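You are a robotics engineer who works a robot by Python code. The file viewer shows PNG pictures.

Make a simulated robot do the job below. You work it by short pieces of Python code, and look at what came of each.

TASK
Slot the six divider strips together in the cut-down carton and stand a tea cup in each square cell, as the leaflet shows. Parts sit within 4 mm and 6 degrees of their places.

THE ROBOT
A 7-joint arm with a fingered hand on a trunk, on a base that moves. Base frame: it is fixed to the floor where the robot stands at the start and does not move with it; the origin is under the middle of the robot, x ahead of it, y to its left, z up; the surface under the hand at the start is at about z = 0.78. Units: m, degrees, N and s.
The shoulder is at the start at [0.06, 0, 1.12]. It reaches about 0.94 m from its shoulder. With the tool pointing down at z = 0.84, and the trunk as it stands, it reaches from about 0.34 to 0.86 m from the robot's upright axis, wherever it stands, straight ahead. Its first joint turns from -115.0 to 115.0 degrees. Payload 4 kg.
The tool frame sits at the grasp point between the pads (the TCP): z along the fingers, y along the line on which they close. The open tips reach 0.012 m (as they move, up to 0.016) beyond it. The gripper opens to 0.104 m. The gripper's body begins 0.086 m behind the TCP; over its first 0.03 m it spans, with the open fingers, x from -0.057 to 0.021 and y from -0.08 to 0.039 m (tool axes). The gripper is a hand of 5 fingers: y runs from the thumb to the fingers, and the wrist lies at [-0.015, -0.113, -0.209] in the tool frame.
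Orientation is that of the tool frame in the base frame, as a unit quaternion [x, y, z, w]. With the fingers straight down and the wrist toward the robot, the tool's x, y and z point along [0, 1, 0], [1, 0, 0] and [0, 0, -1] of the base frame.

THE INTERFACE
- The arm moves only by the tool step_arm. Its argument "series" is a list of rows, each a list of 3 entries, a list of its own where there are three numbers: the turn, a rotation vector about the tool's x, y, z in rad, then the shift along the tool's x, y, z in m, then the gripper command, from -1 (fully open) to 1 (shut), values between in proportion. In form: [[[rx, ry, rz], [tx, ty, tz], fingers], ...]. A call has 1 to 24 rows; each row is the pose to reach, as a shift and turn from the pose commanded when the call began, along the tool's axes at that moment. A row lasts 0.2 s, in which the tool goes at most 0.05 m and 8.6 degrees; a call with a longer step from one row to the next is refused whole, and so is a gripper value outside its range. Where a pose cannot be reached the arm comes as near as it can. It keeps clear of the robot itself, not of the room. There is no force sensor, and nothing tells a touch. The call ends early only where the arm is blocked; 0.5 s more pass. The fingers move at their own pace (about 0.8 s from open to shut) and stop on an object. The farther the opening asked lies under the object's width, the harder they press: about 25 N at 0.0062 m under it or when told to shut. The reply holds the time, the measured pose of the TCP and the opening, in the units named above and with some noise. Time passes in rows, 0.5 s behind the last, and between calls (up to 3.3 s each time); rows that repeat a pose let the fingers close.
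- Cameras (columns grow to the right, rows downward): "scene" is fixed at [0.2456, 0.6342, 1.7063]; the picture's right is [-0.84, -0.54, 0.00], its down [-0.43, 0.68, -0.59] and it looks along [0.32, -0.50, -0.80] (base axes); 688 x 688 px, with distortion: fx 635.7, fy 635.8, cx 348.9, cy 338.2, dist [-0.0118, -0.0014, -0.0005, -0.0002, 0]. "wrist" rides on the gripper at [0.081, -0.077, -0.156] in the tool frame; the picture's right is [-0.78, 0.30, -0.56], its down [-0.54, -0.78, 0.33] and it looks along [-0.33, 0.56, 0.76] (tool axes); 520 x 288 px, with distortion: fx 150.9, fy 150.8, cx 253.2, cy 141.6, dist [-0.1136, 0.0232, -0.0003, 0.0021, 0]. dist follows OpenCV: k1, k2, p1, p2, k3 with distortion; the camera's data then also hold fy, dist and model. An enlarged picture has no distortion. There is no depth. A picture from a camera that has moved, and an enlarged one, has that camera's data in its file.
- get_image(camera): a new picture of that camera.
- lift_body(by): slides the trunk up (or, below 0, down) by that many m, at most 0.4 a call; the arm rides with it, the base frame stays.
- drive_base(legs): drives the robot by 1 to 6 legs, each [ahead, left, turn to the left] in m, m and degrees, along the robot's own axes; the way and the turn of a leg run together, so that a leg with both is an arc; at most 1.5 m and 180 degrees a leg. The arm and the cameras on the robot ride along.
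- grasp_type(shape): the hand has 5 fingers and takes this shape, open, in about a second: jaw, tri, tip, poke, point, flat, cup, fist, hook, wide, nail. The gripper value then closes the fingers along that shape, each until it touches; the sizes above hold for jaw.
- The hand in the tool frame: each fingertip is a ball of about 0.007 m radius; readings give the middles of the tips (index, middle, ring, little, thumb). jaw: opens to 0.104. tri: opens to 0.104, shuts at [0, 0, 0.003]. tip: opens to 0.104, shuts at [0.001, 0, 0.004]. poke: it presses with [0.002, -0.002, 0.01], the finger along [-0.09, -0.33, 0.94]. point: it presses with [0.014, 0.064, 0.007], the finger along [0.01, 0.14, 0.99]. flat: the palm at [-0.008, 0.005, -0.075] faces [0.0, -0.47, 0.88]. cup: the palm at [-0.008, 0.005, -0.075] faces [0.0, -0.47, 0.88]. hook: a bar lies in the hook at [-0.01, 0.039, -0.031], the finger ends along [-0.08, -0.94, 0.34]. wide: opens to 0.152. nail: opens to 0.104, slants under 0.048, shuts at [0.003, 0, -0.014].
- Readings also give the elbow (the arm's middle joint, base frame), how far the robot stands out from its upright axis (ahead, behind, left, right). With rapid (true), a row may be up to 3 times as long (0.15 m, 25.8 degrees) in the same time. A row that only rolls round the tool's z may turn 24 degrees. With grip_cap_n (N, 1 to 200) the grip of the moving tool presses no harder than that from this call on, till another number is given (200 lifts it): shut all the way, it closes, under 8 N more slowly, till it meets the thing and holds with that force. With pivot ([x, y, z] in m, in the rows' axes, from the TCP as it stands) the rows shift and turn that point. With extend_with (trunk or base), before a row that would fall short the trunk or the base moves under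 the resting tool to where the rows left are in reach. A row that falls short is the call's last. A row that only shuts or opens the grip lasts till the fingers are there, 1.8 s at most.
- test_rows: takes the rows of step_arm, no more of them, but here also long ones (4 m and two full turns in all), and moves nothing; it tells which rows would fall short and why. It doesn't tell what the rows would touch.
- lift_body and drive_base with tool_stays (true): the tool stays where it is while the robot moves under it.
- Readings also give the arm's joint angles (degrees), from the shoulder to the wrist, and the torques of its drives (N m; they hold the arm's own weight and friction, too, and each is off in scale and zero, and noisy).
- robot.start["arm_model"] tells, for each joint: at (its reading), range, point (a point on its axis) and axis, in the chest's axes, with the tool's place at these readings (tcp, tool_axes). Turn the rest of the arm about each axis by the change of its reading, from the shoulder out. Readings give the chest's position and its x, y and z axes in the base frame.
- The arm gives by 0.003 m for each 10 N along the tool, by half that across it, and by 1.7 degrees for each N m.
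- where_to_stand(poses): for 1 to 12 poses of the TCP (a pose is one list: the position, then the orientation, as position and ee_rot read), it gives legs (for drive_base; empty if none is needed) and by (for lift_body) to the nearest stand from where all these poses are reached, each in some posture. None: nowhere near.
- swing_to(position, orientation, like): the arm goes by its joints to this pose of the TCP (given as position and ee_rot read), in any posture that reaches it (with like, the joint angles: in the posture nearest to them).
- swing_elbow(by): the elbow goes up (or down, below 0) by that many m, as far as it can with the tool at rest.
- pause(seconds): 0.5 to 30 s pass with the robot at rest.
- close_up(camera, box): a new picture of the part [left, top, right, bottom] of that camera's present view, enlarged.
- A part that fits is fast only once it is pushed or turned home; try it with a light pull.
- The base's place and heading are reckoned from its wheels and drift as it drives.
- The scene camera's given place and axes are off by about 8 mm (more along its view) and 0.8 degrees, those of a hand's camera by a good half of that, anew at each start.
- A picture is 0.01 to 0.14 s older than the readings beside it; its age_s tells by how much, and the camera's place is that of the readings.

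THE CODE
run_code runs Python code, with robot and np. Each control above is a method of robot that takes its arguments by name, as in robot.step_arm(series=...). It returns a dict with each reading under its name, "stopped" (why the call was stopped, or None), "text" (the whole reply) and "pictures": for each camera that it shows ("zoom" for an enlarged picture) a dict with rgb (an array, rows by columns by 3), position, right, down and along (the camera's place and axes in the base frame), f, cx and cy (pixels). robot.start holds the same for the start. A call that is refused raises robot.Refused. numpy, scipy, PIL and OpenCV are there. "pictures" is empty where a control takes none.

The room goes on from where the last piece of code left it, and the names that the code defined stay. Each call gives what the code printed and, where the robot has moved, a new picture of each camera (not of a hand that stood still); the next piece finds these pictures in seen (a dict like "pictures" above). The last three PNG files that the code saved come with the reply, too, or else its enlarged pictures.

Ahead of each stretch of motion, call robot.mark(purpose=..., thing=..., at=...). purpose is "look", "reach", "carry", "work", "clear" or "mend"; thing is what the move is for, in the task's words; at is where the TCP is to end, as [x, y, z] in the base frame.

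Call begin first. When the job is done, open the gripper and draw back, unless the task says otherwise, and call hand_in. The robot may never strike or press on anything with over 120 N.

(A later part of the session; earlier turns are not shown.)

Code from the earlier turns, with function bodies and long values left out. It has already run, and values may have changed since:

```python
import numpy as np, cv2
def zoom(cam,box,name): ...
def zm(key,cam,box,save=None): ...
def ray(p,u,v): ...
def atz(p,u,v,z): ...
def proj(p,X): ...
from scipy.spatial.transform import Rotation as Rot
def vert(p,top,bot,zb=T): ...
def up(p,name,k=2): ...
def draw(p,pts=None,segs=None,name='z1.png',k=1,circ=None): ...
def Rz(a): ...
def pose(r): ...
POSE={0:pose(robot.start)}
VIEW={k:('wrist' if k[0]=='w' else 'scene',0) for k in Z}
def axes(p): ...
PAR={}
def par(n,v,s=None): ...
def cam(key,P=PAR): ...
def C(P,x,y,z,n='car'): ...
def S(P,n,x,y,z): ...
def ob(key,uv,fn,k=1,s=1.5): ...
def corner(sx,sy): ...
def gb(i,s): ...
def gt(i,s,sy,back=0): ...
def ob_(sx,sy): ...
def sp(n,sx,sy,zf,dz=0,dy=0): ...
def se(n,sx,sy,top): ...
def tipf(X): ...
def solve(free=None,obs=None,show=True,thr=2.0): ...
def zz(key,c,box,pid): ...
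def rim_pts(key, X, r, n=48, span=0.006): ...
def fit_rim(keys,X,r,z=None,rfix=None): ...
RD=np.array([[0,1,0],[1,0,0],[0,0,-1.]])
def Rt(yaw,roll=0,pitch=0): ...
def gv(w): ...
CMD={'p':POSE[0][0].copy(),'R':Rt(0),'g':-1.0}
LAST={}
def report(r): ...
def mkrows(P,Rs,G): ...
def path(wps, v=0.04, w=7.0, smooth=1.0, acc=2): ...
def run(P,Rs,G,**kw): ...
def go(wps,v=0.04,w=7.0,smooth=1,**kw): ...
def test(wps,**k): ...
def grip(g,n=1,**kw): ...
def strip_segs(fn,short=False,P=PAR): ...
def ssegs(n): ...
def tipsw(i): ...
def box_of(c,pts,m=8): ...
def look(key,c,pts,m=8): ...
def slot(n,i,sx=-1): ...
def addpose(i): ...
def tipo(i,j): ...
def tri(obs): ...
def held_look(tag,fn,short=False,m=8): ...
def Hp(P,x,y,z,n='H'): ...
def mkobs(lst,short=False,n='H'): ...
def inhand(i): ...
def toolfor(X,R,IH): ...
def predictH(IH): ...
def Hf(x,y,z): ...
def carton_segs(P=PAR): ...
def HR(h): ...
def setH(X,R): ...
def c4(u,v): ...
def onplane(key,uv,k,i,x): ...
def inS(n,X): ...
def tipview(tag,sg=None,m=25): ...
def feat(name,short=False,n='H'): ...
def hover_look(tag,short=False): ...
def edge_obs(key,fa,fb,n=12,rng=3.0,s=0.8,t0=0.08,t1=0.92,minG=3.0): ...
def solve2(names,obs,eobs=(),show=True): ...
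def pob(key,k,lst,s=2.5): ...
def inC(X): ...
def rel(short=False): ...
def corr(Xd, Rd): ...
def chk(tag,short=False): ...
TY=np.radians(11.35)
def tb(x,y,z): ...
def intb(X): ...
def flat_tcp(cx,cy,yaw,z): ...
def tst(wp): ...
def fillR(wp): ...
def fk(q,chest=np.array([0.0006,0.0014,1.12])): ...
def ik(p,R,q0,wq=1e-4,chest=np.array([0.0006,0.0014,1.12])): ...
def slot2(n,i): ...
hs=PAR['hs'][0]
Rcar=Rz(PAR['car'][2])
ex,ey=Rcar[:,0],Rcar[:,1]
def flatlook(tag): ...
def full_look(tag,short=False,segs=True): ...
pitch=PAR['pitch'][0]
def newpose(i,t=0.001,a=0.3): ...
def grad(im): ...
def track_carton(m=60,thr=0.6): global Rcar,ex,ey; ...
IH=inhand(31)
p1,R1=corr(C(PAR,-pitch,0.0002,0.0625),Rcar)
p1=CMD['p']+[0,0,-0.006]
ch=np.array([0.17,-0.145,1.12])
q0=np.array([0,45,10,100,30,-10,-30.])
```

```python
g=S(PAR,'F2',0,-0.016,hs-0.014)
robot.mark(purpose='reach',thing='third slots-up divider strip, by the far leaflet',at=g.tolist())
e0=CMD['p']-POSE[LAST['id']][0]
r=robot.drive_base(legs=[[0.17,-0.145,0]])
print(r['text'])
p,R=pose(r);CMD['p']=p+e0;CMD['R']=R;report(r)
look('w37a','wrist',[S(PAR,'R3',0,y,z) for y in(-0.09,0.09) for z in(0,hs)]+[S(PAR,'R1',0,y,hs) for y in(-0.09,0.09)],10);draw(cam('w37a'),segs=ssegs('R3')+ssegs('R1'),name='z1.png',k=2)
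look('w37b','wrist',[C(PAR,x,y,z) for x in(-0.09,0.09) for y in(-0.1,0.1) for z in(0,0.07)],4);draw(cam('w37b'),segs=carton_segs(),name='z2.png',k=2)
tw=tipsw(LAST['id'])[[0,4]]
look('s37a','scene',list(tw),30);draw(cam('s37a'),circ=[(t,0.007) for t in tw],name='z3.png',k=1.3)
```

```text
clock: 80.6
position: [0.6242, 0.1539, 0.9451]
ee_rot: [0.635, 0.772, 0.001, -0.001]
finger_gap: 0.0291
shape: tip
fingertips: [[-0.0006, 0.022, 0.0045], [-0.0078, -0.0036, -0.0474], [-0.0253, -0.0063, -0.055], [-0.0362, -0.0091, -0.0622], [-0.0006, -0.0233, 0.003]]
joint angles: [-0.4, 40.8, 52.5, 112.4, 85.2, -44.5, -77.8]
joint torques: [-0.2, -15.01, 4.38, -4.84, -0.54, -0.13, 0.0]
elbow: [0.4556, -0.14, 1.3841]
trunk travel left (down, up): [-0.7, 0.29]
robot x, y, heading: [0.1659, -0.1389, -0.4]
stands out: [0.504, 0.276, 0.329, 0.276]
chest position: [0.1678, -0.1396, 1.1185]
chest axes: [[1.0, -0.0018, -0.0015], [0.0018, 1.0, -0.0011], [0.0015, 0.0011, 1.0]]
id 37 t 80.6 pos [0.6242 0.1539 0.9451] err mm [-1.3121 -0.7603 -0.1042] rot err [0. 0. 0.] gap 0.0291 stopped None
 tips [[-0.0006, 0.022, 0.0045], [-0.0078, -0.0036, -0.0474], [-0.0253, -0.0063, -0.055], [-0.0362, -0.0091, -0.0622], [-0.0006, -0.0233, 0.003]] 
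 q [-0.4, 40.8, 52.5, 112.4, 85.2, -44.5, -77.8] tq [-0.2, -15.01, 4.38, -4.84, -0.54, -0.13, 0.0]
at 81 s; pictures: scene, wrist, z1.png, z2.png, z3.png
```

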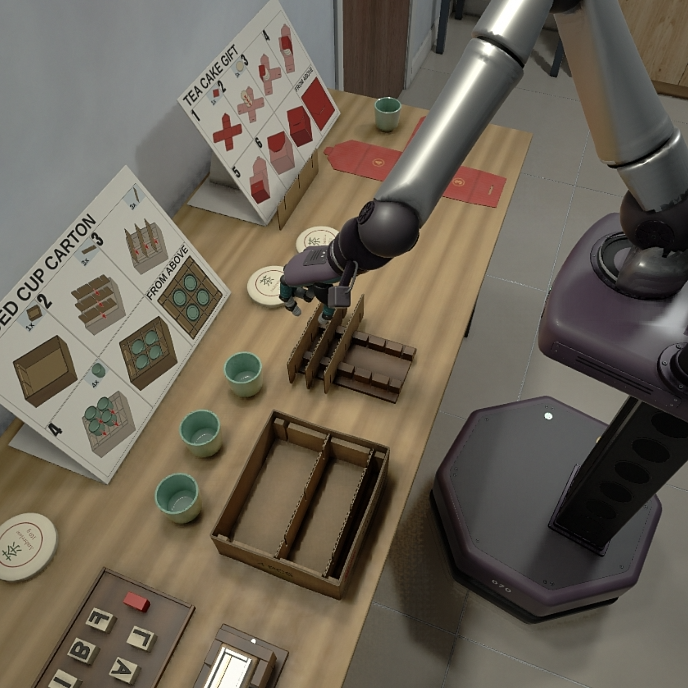

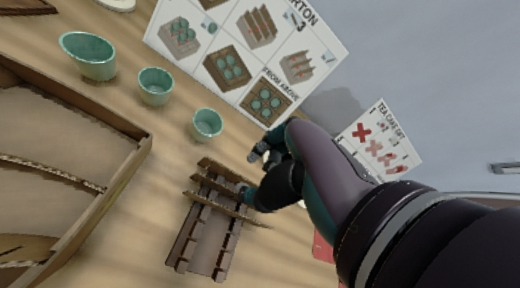

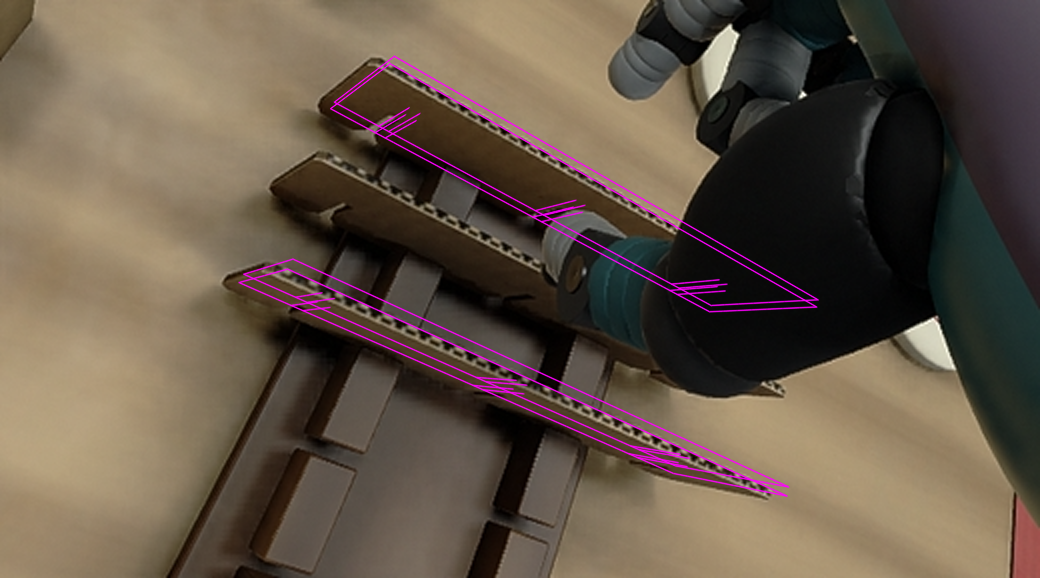

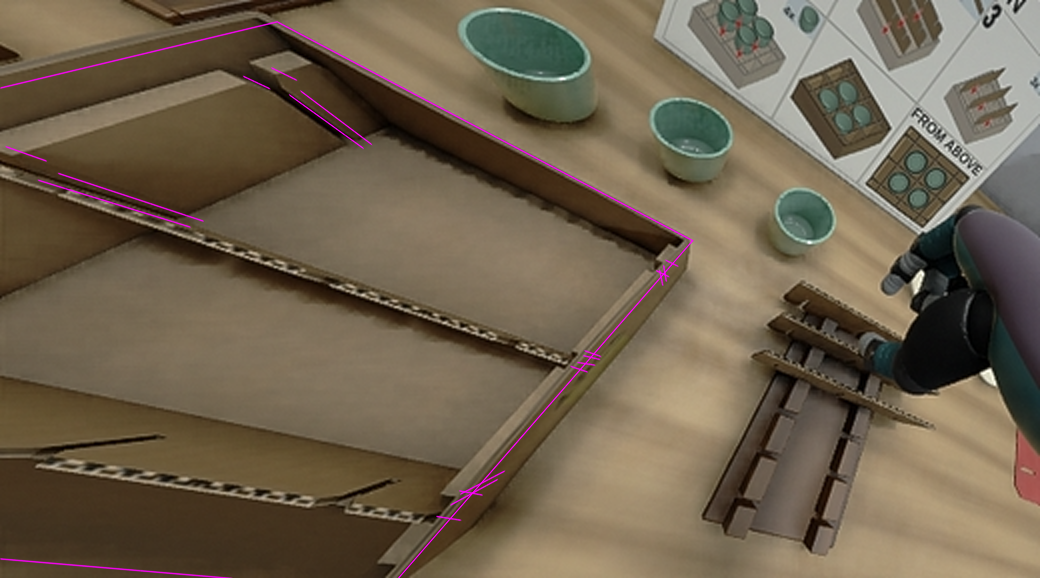

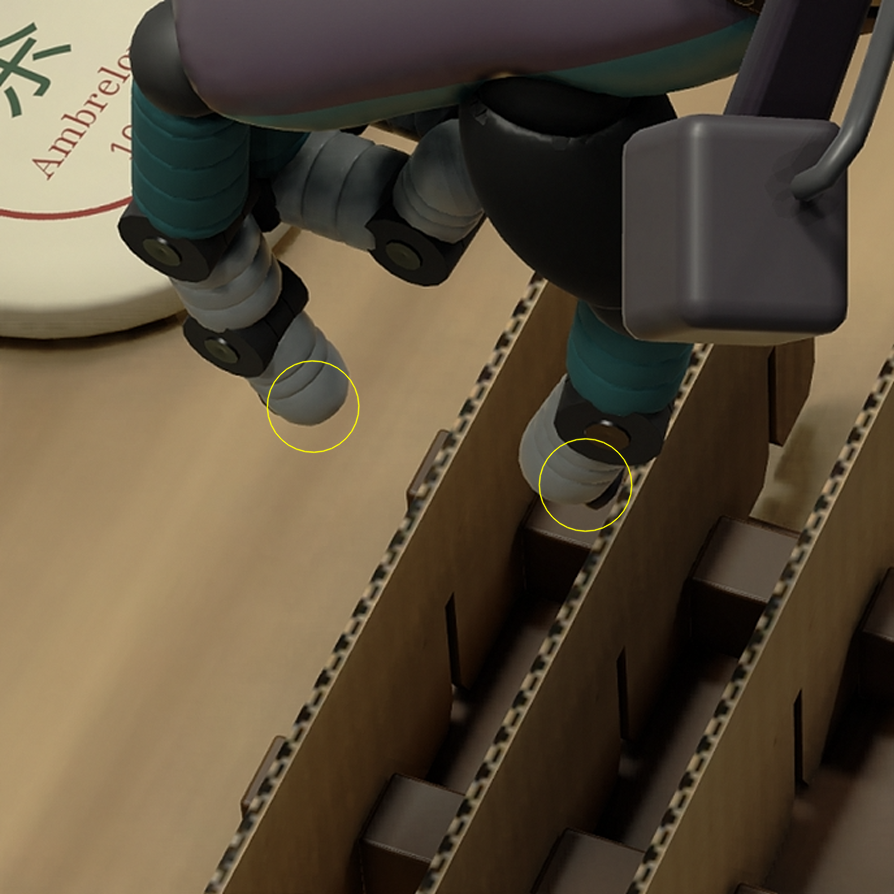

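```python
U={}
X,r_,e=fit_rim(['u1','wu'],np.array([0.7082,0.2375,0.844]),0.0283);print(X,r_,e);U[1]=X
X,r_,e=fit_rim(['u2','wu'],np.array([0.6953,0.3606,0.844]),0.0283);print(X,r_,e);U[2]=X
zc_=(U[1][2]+U[2][2])/2;rc=r_
X,r_,e=fit_rim(['u3'],atz(cam('u3'),340,285,zc_),0.0283,z=zc_);print(X,r_,e);U[3]=X
X,r_,e=fit_rim(['u4'],atz(cam('u4'),340,265,zc_),0.0283,z=zc_);print(X,r_,e);U[4]=X
look('w37c','wrist',[S(PAR,'R3',0,0.09,0),S(PAR,'R1',0,0.09,0),S(PAR,'R1',0,0.09,hs),S(PAR,'R3',0,0,hs),S(PAR,'R3',0,0.09,hs)],6);draw(cam('w37c'),name='z1.png',k=2)
look('w37d','wrist',[C(PAR,0.09,-0.1,0.08),C(PAR,-0.075,-0.1,0.08),C(PAR,0,-0.06,0.03)],5);draw(cam('w37d'),name='z2.png',k=2)
look('w37e','wrist',[U[1]+[0.035,0.035,0],U[1]-[0.035,0.035,0],U[2]+[0.035,0.035,0],U[2]-[0.035,0.035,0]],5);draw(cam('w37e'),name='z3.png',k=2)
```

```text
[0.71   0.2373 0.8416] 0.02847050597561189 0.12077114663533971
[0.6975 0.361  0.8417] 0.028465524272374716 0.048825428258486576
[0.6556 0.4619 0.8416] 0.028511825227063147 0.017502347608496647
[ 0.878  -0.524   0.8416] 0.028381949347940822 0.06288480477268862
at 81 s; pictures: z1.png, z2.png, z3.png
```

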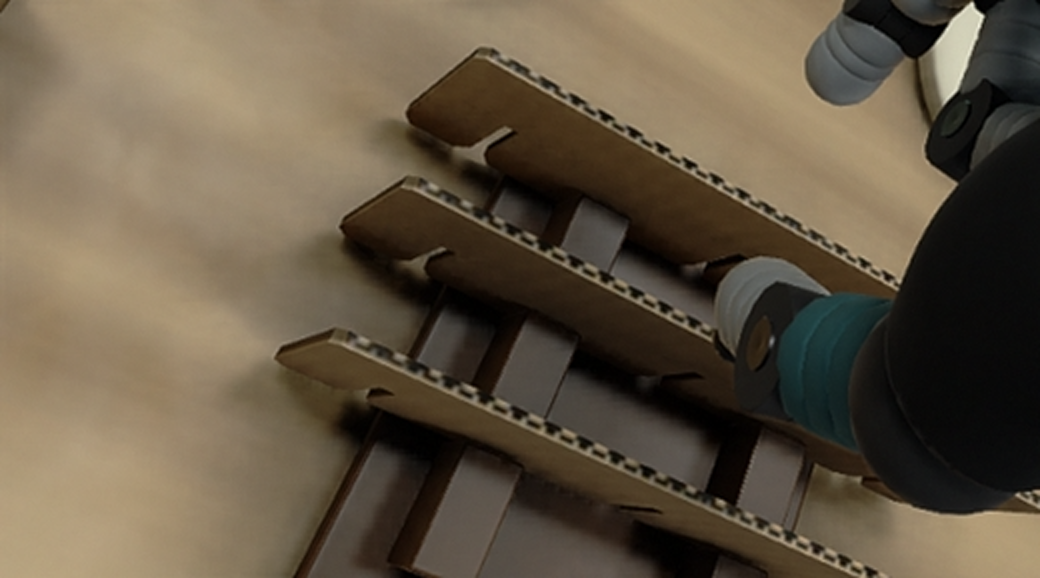

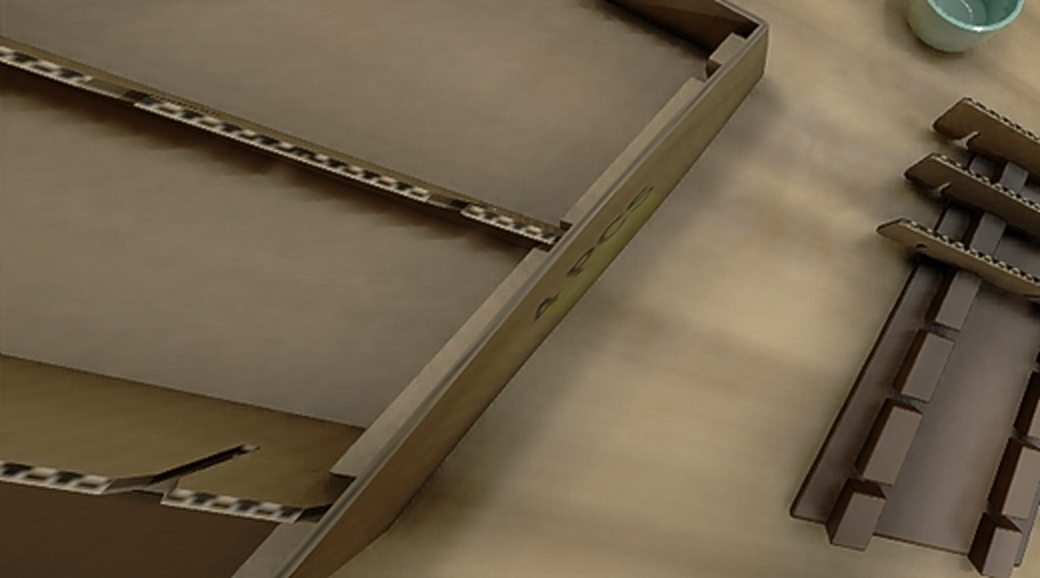

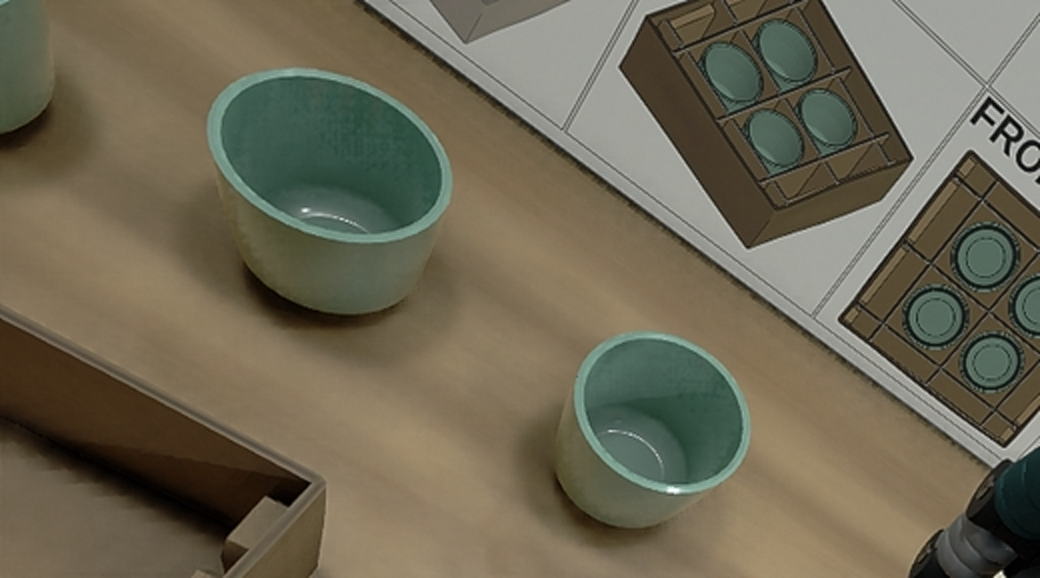

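```python
par('dp37',np.zeros(6),[0.006,0.006,0.0015,np.radians(0.25),np.radians(0.25),np.radians(0.6)])
o=pob('w37c',2,[((475,55),se('R1',-1,1,0)),((403,185),se('R2',-1,1,0)),((329,340),se('R3',-1,1,0)),((510,129),slot2('R1',1)),((442,250),slot2('R2',1))],3)+pob('w37a',2,[((770,496),se('R3',-1,-1,0))],3)
o+=pob('w37d',2,[((757,23),corner(1,-1)),((560,219),gt(0,1,-1)),((534,248),gt(0,-1,-1)),((330,473),gt(-1,1,-1)),((693,78),gt(1,-1,-1))],3)+pob('w37e',2,[((310,483),corner(1,-1)),((225,540),gt(1,1,-1)),((197,570),gt(1,-1,-1))],3)
o+=pob('s37a',1.3,[((305,381),tipo(37,0)),((566,459),tipo(37,4))],6)
solve2(['dp37'],o)
for k in(1,2): print(fit_rim(['w37e'],U[k].copy(),0.0285,z=zc_)[0]-U[k])
d=PAR['dp37'];ODO={'R':Rz(d[5]),'c':POSE[37][0].copy(),'t':np.r_[d[:2],0]}
def odo(p): return ODO['c']+ODO['R']@(np.array(p,float)-ODO['c'])+ODO['t']
def pose(r): return odo(r['position']),ODO['R']@Rot.from_quat(r['ee_rot']).as_matrix()
def unodo(p): return ODO['c']+ODO['R'].T@(np.array(p,float)-ODO['t']-ODO['c'])
def zz(key,c,box,pid):
    p=zm(key,c,box);VIEW[key]=(c,pid)
    if c=='wrist':
        p['position']=odo(p['position'])
        for a in('right','down','along'): p[a]=ODO['R']@np.array(p[a])
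    return p
CMD['p']=odo(CMD['p']);CMD['R']=ODO['R']@CMD['R']
yaw=PAR['F2'][2]
wp=[(g+[-0.09,0.10,0.11],Rt(yaw),gv(0.024)),(g+[-0.01,0.01,0.075],None,None),(g+[0,0,0.036],None,None,0.02)]
print(test(wp));r=go(wp,v=0.04)
tw=tipsw(LAST['id'])[[0,4]]
look('s38a','scene',list(tw)+[S(PAR,'F2',0,0.1,0)],14);draw(cam('s38a'),circ=[(t,0.007) for t in tw],segs=ssegs('F2'),name='z1.png',k=1.3)
look('w38a','wrist',list(tw)+[S(PAR,'F2',0,0.1,0),S(PAR,'F2',0,0.1,hs)],10);draw(cam('w38a'),circ=[(t,0.007) for t in tw],name='z2.png',k=2)
```

```text
dp37 [ 0.0035 -0.004  -0.0001 -0.0017  0.0012 -0.0013] +- [0.0005 0.0005 0.0006 0.0039 0.0039 0.0025]
rms pts 0.7232480573087845 edges 0 0
[-0.0004  0.0002  0.    ]
[-0.0003  0.0001 -0.    ]
every row is in reach
fingertips at the last pose, as now bent (base frame): [[0.928, -0.208, 0.865], [0.904, -0.221, 0.916], [0.904, -0.238, 0.924], [0.904, -0.249, 0.931], [0.884, -0.217, 0.866]]
id 38 t 84.9 pos [ 0.9092 -0.2176  0.8688] err mm [-0.2173 -0.8119  0.0055] rot err [ 0.2343  0.1041 -0.0737] gap 0.0242 stopped None
 tips [[0.0011, 0.0187, 0.0045], [-0.0078, -0.0036, -0.0474], [-0.0253, -0.0063, -0.055], [-0.0362, -0.0091, -0.0622], [0.0, -0.0199, 0.0033]] 
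 q [38.5, 74.6, 57.2, 67.7, 110.1, -30.9, -166.5] tq [0.57, -23.49, 6.91, -3.63, -0.05, 0.94, 0.02]
at 85 s; pictures: scene, wrist, z1.png, z2.png
```

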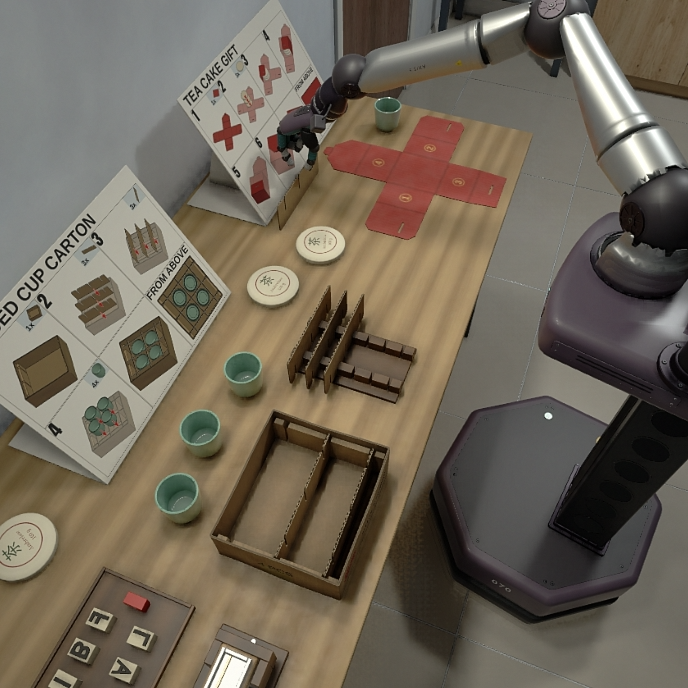

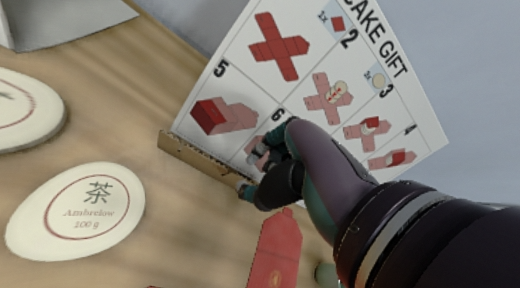

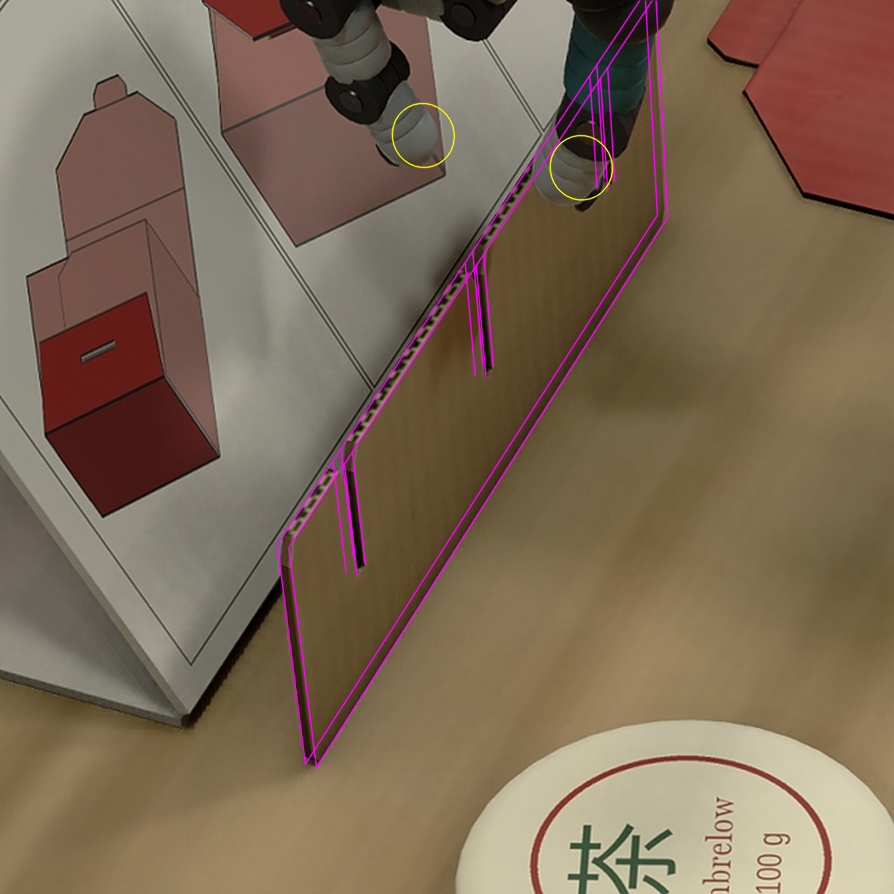

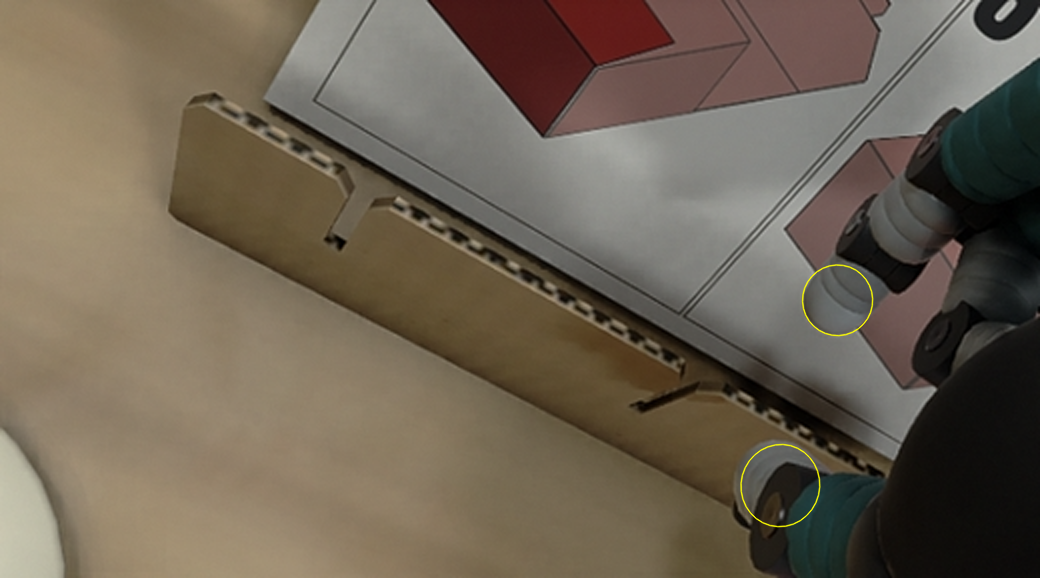

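```python
par('dp38',np.zeros(6),[0.004]*3+[np.radians(0.3)]*3)
o=pob('w38a',2,[((332,248),slot('F2',1)),((634,410),slot('F2',0)),((184,108),se('F2',-1,1,0)),((208,104),se('F2',-1,1,1)),((169,210),lambda P:S(P,'F2',-0.0014,P['L1'][0]/2,0.003))])+pob('s38a',1.3,[((407,137),tipo(38,0)),((567,174),tipo(38,4))],4)
solve2(['dp38'],o)
for j in(0,4): print(Rz(yaw).T@(tipo(38,j)(PAR)-S(PAR,'F2',0,0,hs)))
dcor=-PAR['dp38'][:3]+(CMD['p']-POSE[38][0])
p1=g+dcor+Rz(yaw)[:,0]*0.0015
wp=[(p1+[0,0,0.022],None,None),(p1,None,gv(0.016))]
print(p1,test(wp,v=0.01))
```

```text
dp38 [ 0.0017  0.0033  0.0005 -0.0005 -0.0012  0.001 ] +- [0.0005 0.0003 0.0008 0.0045 0.0045 0.0038]
rms pts 0.37366946304861715 edges 0 0
[ 0.0206 -0.0128  0.018 ]
[-0.018  -0.0139  0.0192]
[ 0.9094 -0.219   0.8323] every row is in reach
fingertips at the last pose, as now bent (base frame): [[0.925, -0.21, 0.829], [0.904, -0.223, 0.88], [0.904, -0.24, 0.888], [0.904, -0.252, 0.895], [0.887, -0.218, 0.83]]
at 85 s; pictures: scene, wrist
```

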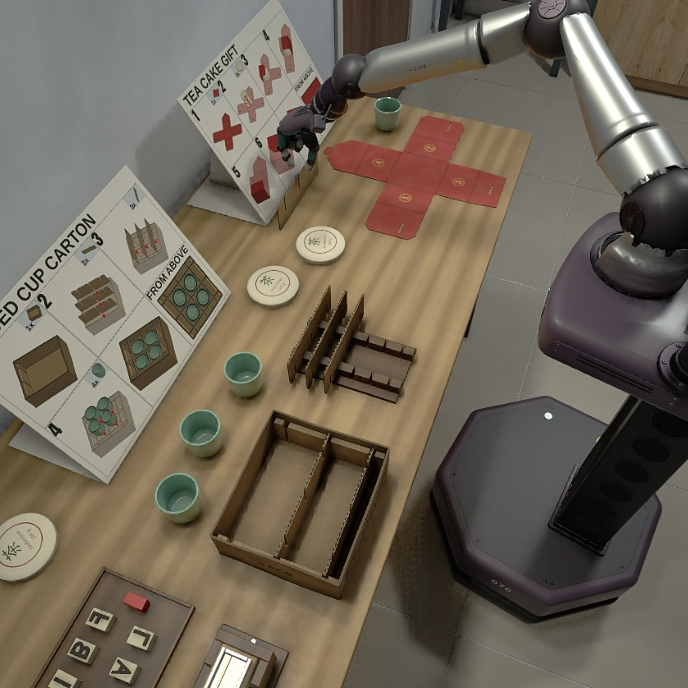

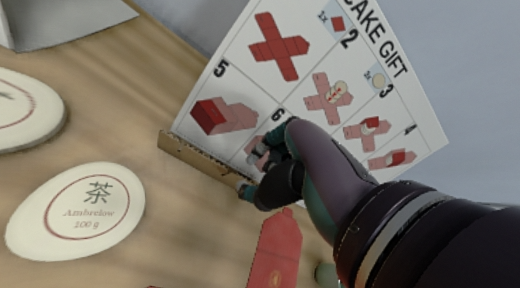

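```python
r=go([(p1+[0,0,0.022],None,None),(p1,None,None)],v=0.011)
r=grip(1,1,grip_cap_n=5)
robot.mark(purpose='carry',thing='third slots-up divider strip, to the far grooves of the carton',at=C(PAR,pitch,-0.016,0.08).tolist())
p0=CMD['p'].copy()
r=run([p0+[0,0,z] for z in(0.003,0.008,0.015,0.022)],[CMD['R']]*4,[1]*4)
setH(S(PAR,'F2',0,0,0.022),Rz(yaw));i=LAST['id'];par('dp%d'%i,PAR['dp38'].copy(),[0.0015]*3+[np.radians(0.3)]*3)
full_look('41a',segs=False)
```

```text
id 39 t 86.4 pos [ 0.9088 -0.2203  0.8334] err mm [-0.6166 -1.3543  1.1233] rot err [ 0.2343  0.1041 -0.0737] gap 0.0242 stopped None
 tips [[0.0011, 0.0187, 0.0045], [-0.0078, -0.0036, -0.0474], [-0.0253, -0.0063, -0.055], [-0.0362, -0.0091, -0.0622], [0.0, -0.0199, 0.0033]] 
 q [37.4, 77.4, 54.2, 66.7, 109.2, -27.4, -166.1] tq [-0.13, -22.75, 6.55, -3.94, -0.08, 0.98, 0.01]
id 40 t 88.1 pos [ 0.9088 -0.2205  0.8334] err mm [-0.6168 -1.5543  1.1233] rot err [ 0.2343  0.1041 -0.0737] gap 0.0 stopped None
 tips [[0.0026, 0.0028, 0.004], [-0.0078, -0.0043, -0.0503], [-0.0248, -0.0077, -0.0587], [-0.0342, -0.0091, -0.0643], [0.0, -0.01, 0.003]] 
 q [37.4, 77.4, 54.1, 66.7, 109.2, -27.3, -166.1] tq [-0.14, -23.26, 6.88, -3.72, 0.02, 0.91, -0.03]
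id 41 t 89.4 pos [ 0.9104 -0.2192  0.8548] err mm [ 0.9849 -0.2564  0.5233] rot err [ 0.2343  0.1041 -0.0737] gap 0.0 stopped None
 tips [[0.0015, 0.0038, 0.0039], [-0.0072, -0.0025, -0.0573], [-0.0248, -0.0046, -0.0634], [-0.0362, -0.0068, -0.0695], [0.0, -0.01, 0.003]] 
 q [38.2, 75.7, 55.8, 67.3, 110.0, -29.3, -166.6] tq [0.26, -23.44, 7.03, -3.69, 0.08, 0.79, -0.05]
at 89 s; pictures: scene, wrist, z1.png, z2.png
```

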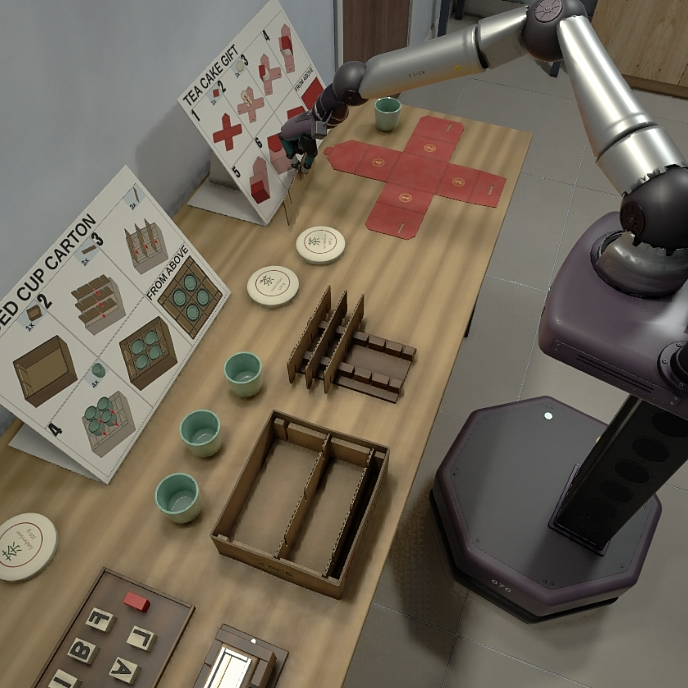

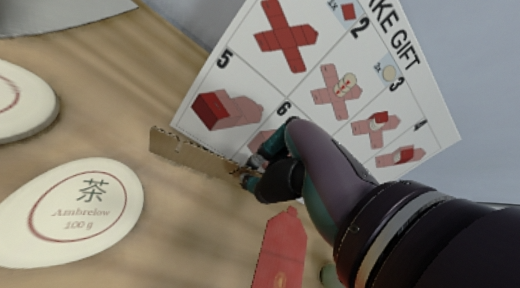

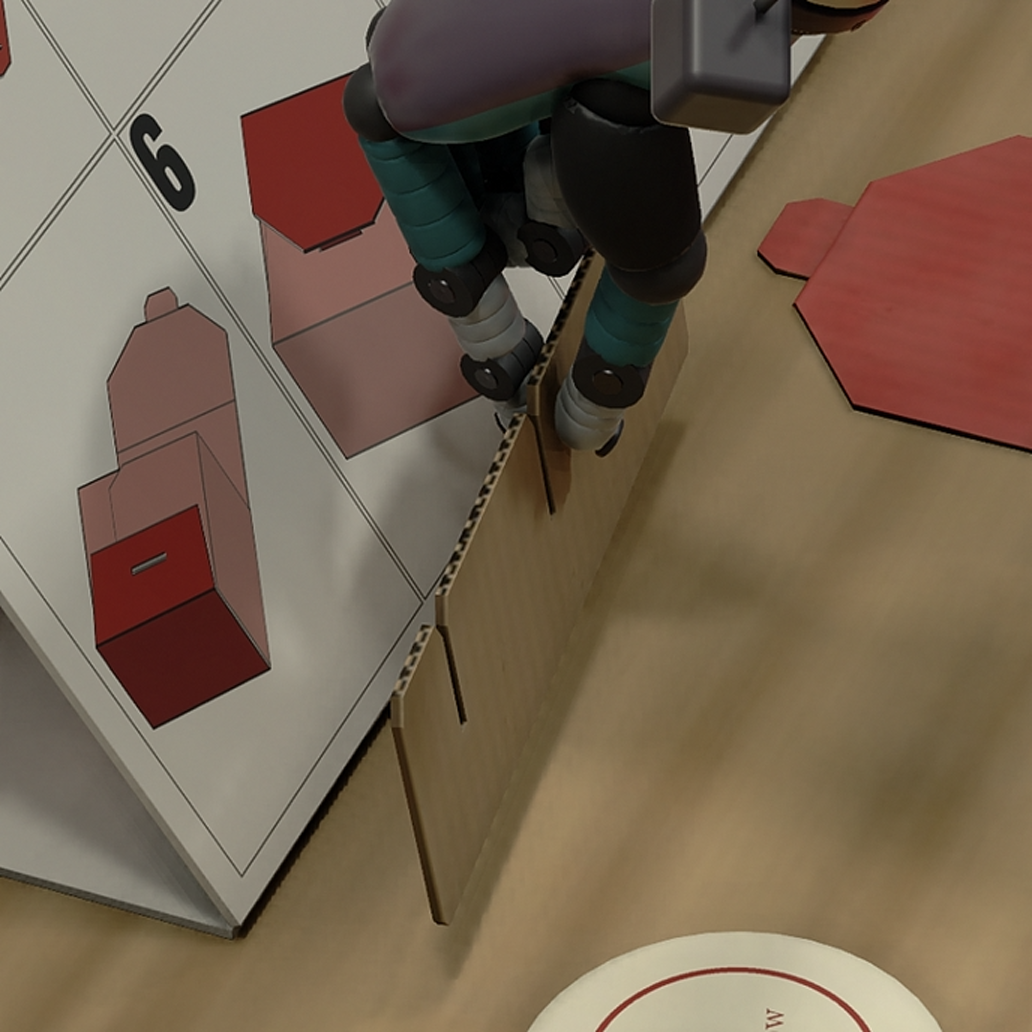

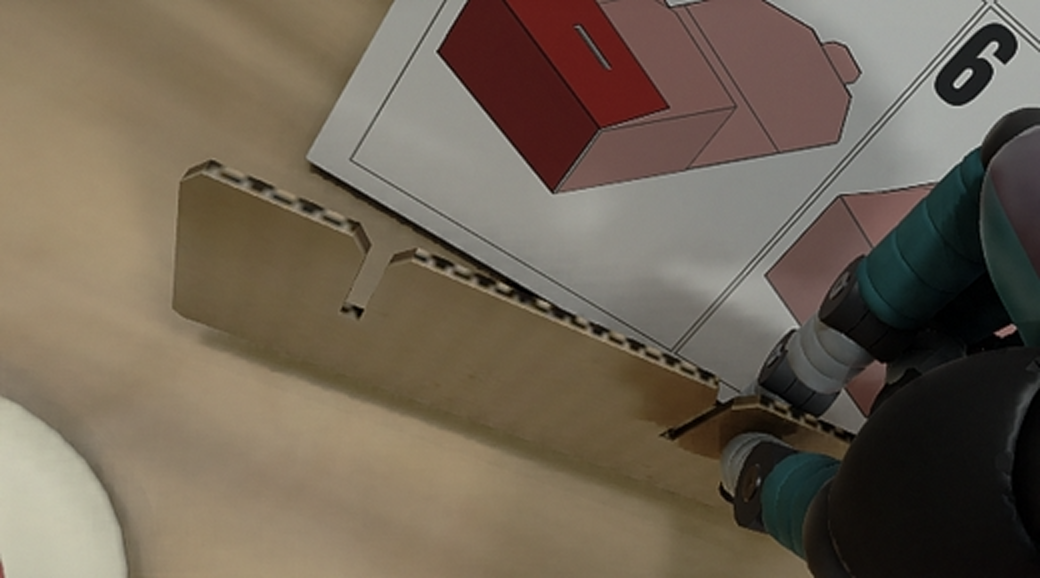

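```python
o=mkobs([('w41a',2,{'s+1':(349,317),'s0':(664,438),'e+':(180,182),'t+':(204,172),'c+':(173,306),'b+':(183,317)}),('s41a',1.5,{'e+':(402,728),'e+f':(392,726),'b+':(448,924),'s+1':(464,723),'s0':(553,514),'c-':(689,345,4)})])
solve2(['H','dp41'],o);print(np.degrees(PAR['H'][3:]))
def inhand(i):
    p,R=POSE[i];d=PAR.get('dp%d'%i,np.zeros(6));p=p+d[:3];R=Rot.from_rotvec(d[3:]).as_matrix()@R
    return R.T@(PAR['H'][:3]-p),R.T@HR(PAR['H'])
IH=inhand(41); print(IH[0],np.degrees(Rot.from_matrix(RD@IH[1]).as_rotvec()))
pc,Rc=toolfor(C(PAR,pitch,0,PAR['cdim'][2]+0.008),Rcar,IH); print(pc,np.degrees(Rot.from_matrix(Rc@RD.T).as_rotvec()))
p0=CMD['p'].copy()
wp=[(p0+[-0.015,0.005,0.04],None,None,0.02),(p0+[-0.09,0.09,0.09],None,None),(pc+[0.04,-0.10,0.028],Rc,None),(pc+[0,-0.01,0.02],Rc,None,0.03),(pc,Rc,None,0.015)]
Pp,Rr,Gg=path(wp,v=0.042);print(len(Pp),test(wp,v=0.042));r=run(Pp,Rr,Gg)
predictH(IH);hover_look('42')
```

```text
H [ 0.8999 -0.2039  0.8021  0.3251 -0.0142  0.0741] +- [0.0009 0.0012 0.0013 0.0042 0.0063 0.008 ]
dp41 [ 0.0022  0.0028  0.0013  0.0011 -0.0014  0.0018] +- [0.0009 0.0012 0.0013 0.0051 0.0049 0.0044]
rms pts 0.6694914686144787 edges 0 0
[18.6288 -0.8156  4.2445]
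[ 0.0145 -0.0101  0.054 ] [-1.3858  4.2392  7.4337]
[0.5745 0.3644 0.9215] [ 1.8242 -4.0677  4.6643]
23 every row is in reach
fingertips at the last pose, as now bent (base frame): [[0.573, 0.37, 0.918], [0.564, 0.358, 0.978], [0.562, 0.34, 0.984], [0.561, 0.329, 0.989], [0.56, 0.367, 0.918]]
id 42 t 95.3 pos [0.5736 0.3638 0.9211] err mm [-0.8686 -0.5541 -0.3601] rot err [0.1854 0.0975 0.2943] gap 0.0 stopped None
 tips [[0.0015, 0.0038, 0.0039], [-0.0072, -0.0025, -0.0573], [-0.0248, -0.0046, -0.0634], [-0.0362, -0.0068, -0.0695], [0.0, -0.01, 0.003]] 
 q [-36.0, 58.6, 47.9, 83.6, 86.4, -65.9, -67.2] tq [0.33, -21.06, 4.84, -4.9, -0.83, -0.2, 0.04]
at 95 s; pictures: scene, wrist, z1.png, z2.png, z3.png
```

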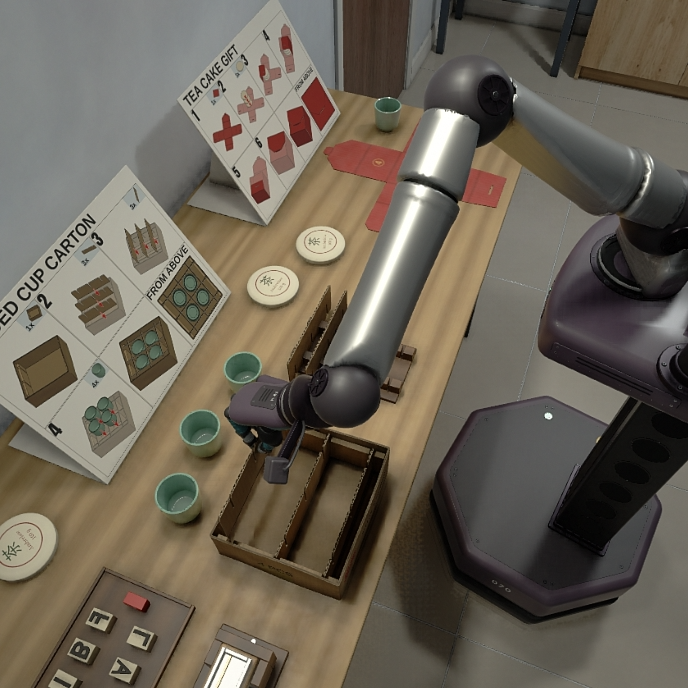

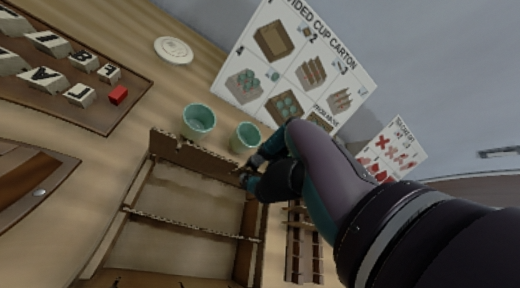

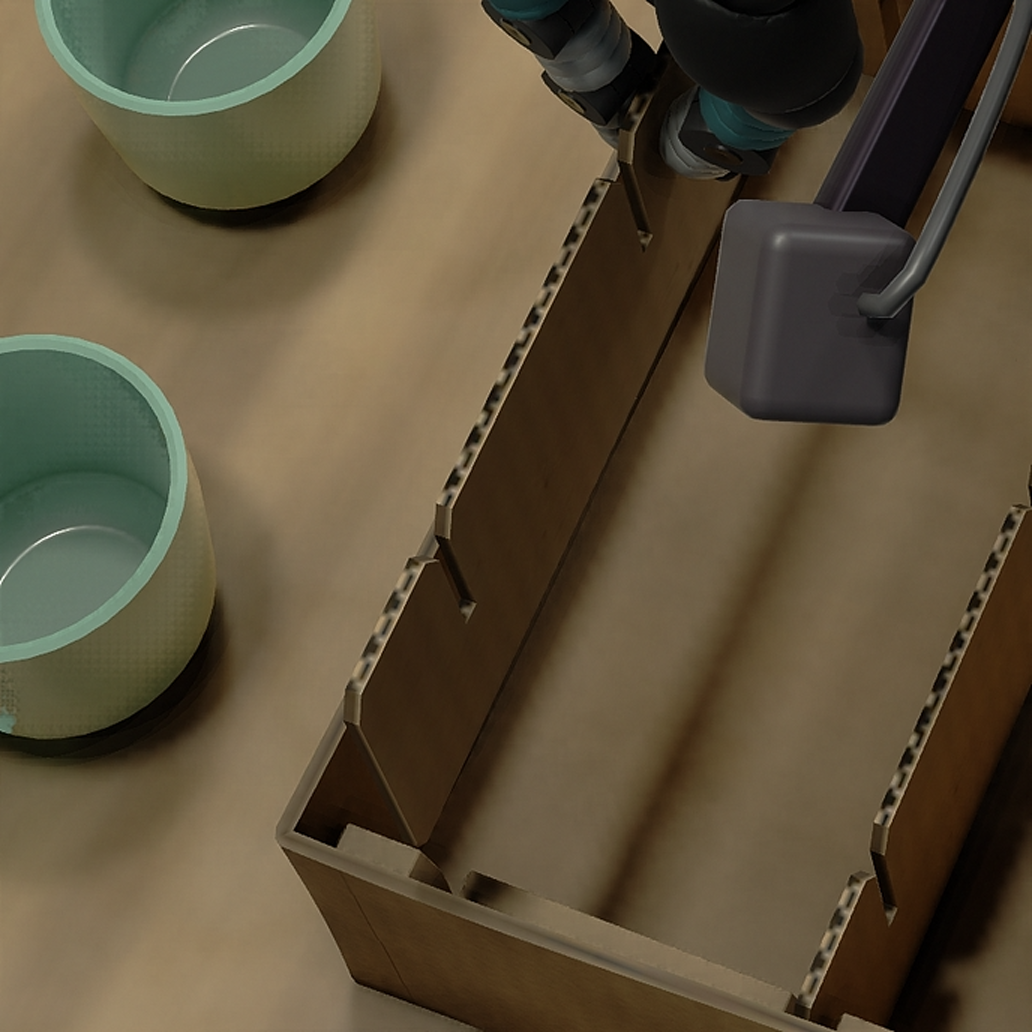

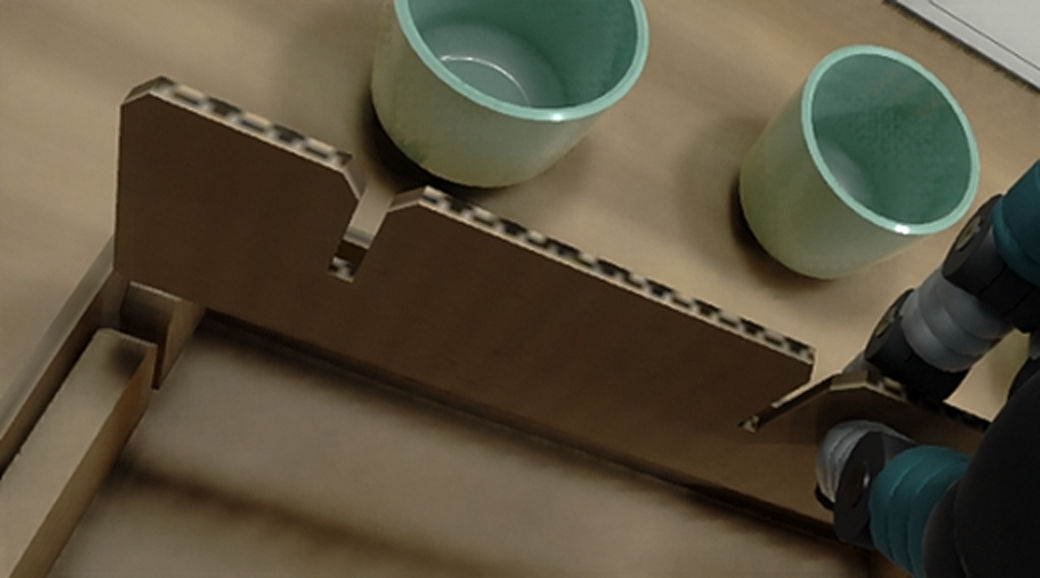

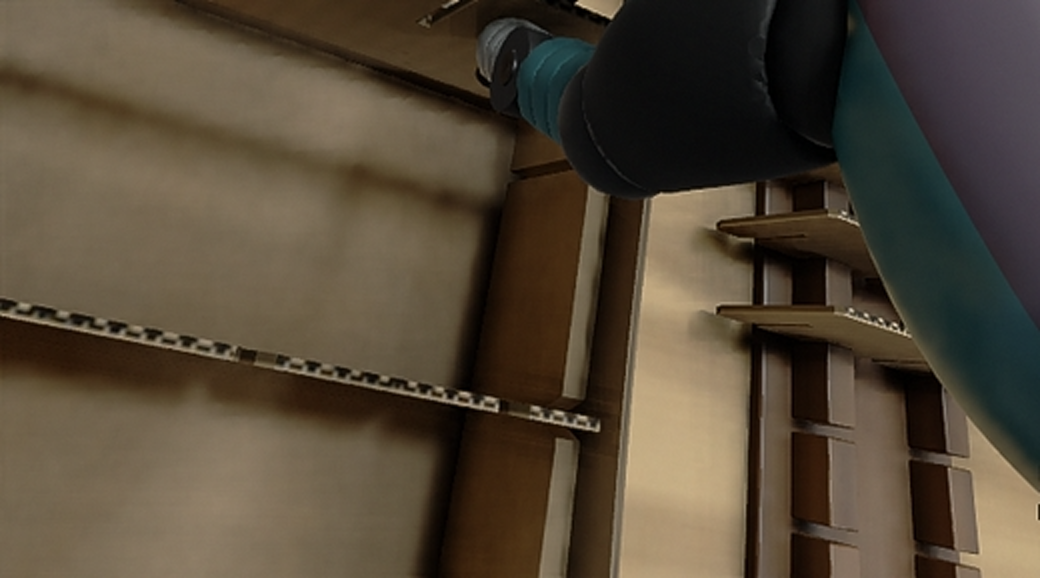

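```python
newpose(42,0.002,0.4)
oc42=pob('w42a',2,[((156,346),gt(1,-1,1)),((100,328),gt(1,-1,1,1)),((131,282),gt(1,1,1,1)),((158,389),lambda P:C(P,P['pitch'][0]+P['g'][0]/2,P['cdim'][1]-P['dl'][0],P['fz'][0]))],3)+pob('w42b',2,[((563,396),gt(0,1,-1)),((583,401),gt(0,1,-1,1)),((554,437),gt(0,-1,-1)),((576,441),gt(0,-1,-1,1)),((511,173),gb(1,1)),((508,183),gb(1,-1))],3)+pob('s42a',1.5,[((420,851),gt(1,1,1)),((470,870),gt(1,-1,1))])
o=mkobs([('w42a',2,{'s+1':(340,277),'s0':(746,428),'e+':(122,105),'t+':(152,92),'c+':(113,263,4)}),('s42a',1.5,{'e+':(358,727),'e+f':(345,722),'b+':(421,845,4),'s+1':(472,611),'s0':(648,242),'t+':(363,691)})])
solve2(['H','dp42'],o+oc42);rel()
eo=edge_obs('w42a',feat('c+'),feat('e+'),n=6)+edge_obs('s42a',feat('c+'),feat('e+'),n=6)
def top(y,sx=-1): return lambda P:Hp(P,sx*P['t'][0]/2,y,P['hs'][0])
ta,tb_=top(0.064),top(0.007)
eo+=edge_obs('w42a',ta,tb_,n=12,s=1.5)+edge_obs('s42a',ta,tb_,n=12,s=1.5)
solve2(['H','dp42'],o+oc42,eo);rel()
draw(cam('s42a'),segs=strip_segs(Hf)+carton_segs(),name='z1.png',k=1.5);draw(cam('w42a'),segs=strip_segs(Hf)+carton_segs(),name='z2.png',k=2)
```

```text
H [ 0.5658  0.3793  0.8698  0.2246 -0.0013  0.0017] +- [0.0005 0.0005 0.0009 0.0049 0.0062 0.0098]
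dp42 [-0.001   0.0007  0.0013 -0.0012 -0.0005  0.007 ] +- [0.0004 0.0004 0.0007 0.0038 0.0036 0.0023]
rms pts 0.5688575115674603 edges 0 0
  y +0.10 bottom [ 68.4222 101.5832  88.505 ] top [ 68.5318 101.6727 154.0994]
  y +0.00 bottom [69.7863 -0.3669 88.6419] top [ 69.8959  -0.2774 154.2362]
  y -0.10 bottom [  71.1504 -102.317    88.7787] top [  71.26   -102.2275  154.373 ]
  angles [ 0.7666 -0.0769  0.0968]
H [ 0.5659  0.3796  0.8699  0.2231 -0.0014  0.0011] +- [0.0004 0.0002 0.0009 0.003  0.0036 0.0048]
dp42 [-0.0009  0.001   0.0012 -0.0038  0.0003  0.0055] +- [0.0003 0.0004 0.0007 0.0033 0.0028 0.0021]
rms pts 0.6810520987569235 edges 0.23584977849472505 36
  y +0.10 bottom [ 68.6988 101.939   88.5115] top [ 68.7671 102.0293 154.1059]
  y +0.00 bottom [69.9107 -0.0131 88.6507] top [ 69.979    0.0773 154.2451]
  y -0.10 bottom [  71.1226 -101.9651   88.7898] top [  71.1909 -101.8748  154.3842]
  angles [ 0.681  -0.0782  0.0606]
at 95 s; pictures: z1.png, z2.png
```

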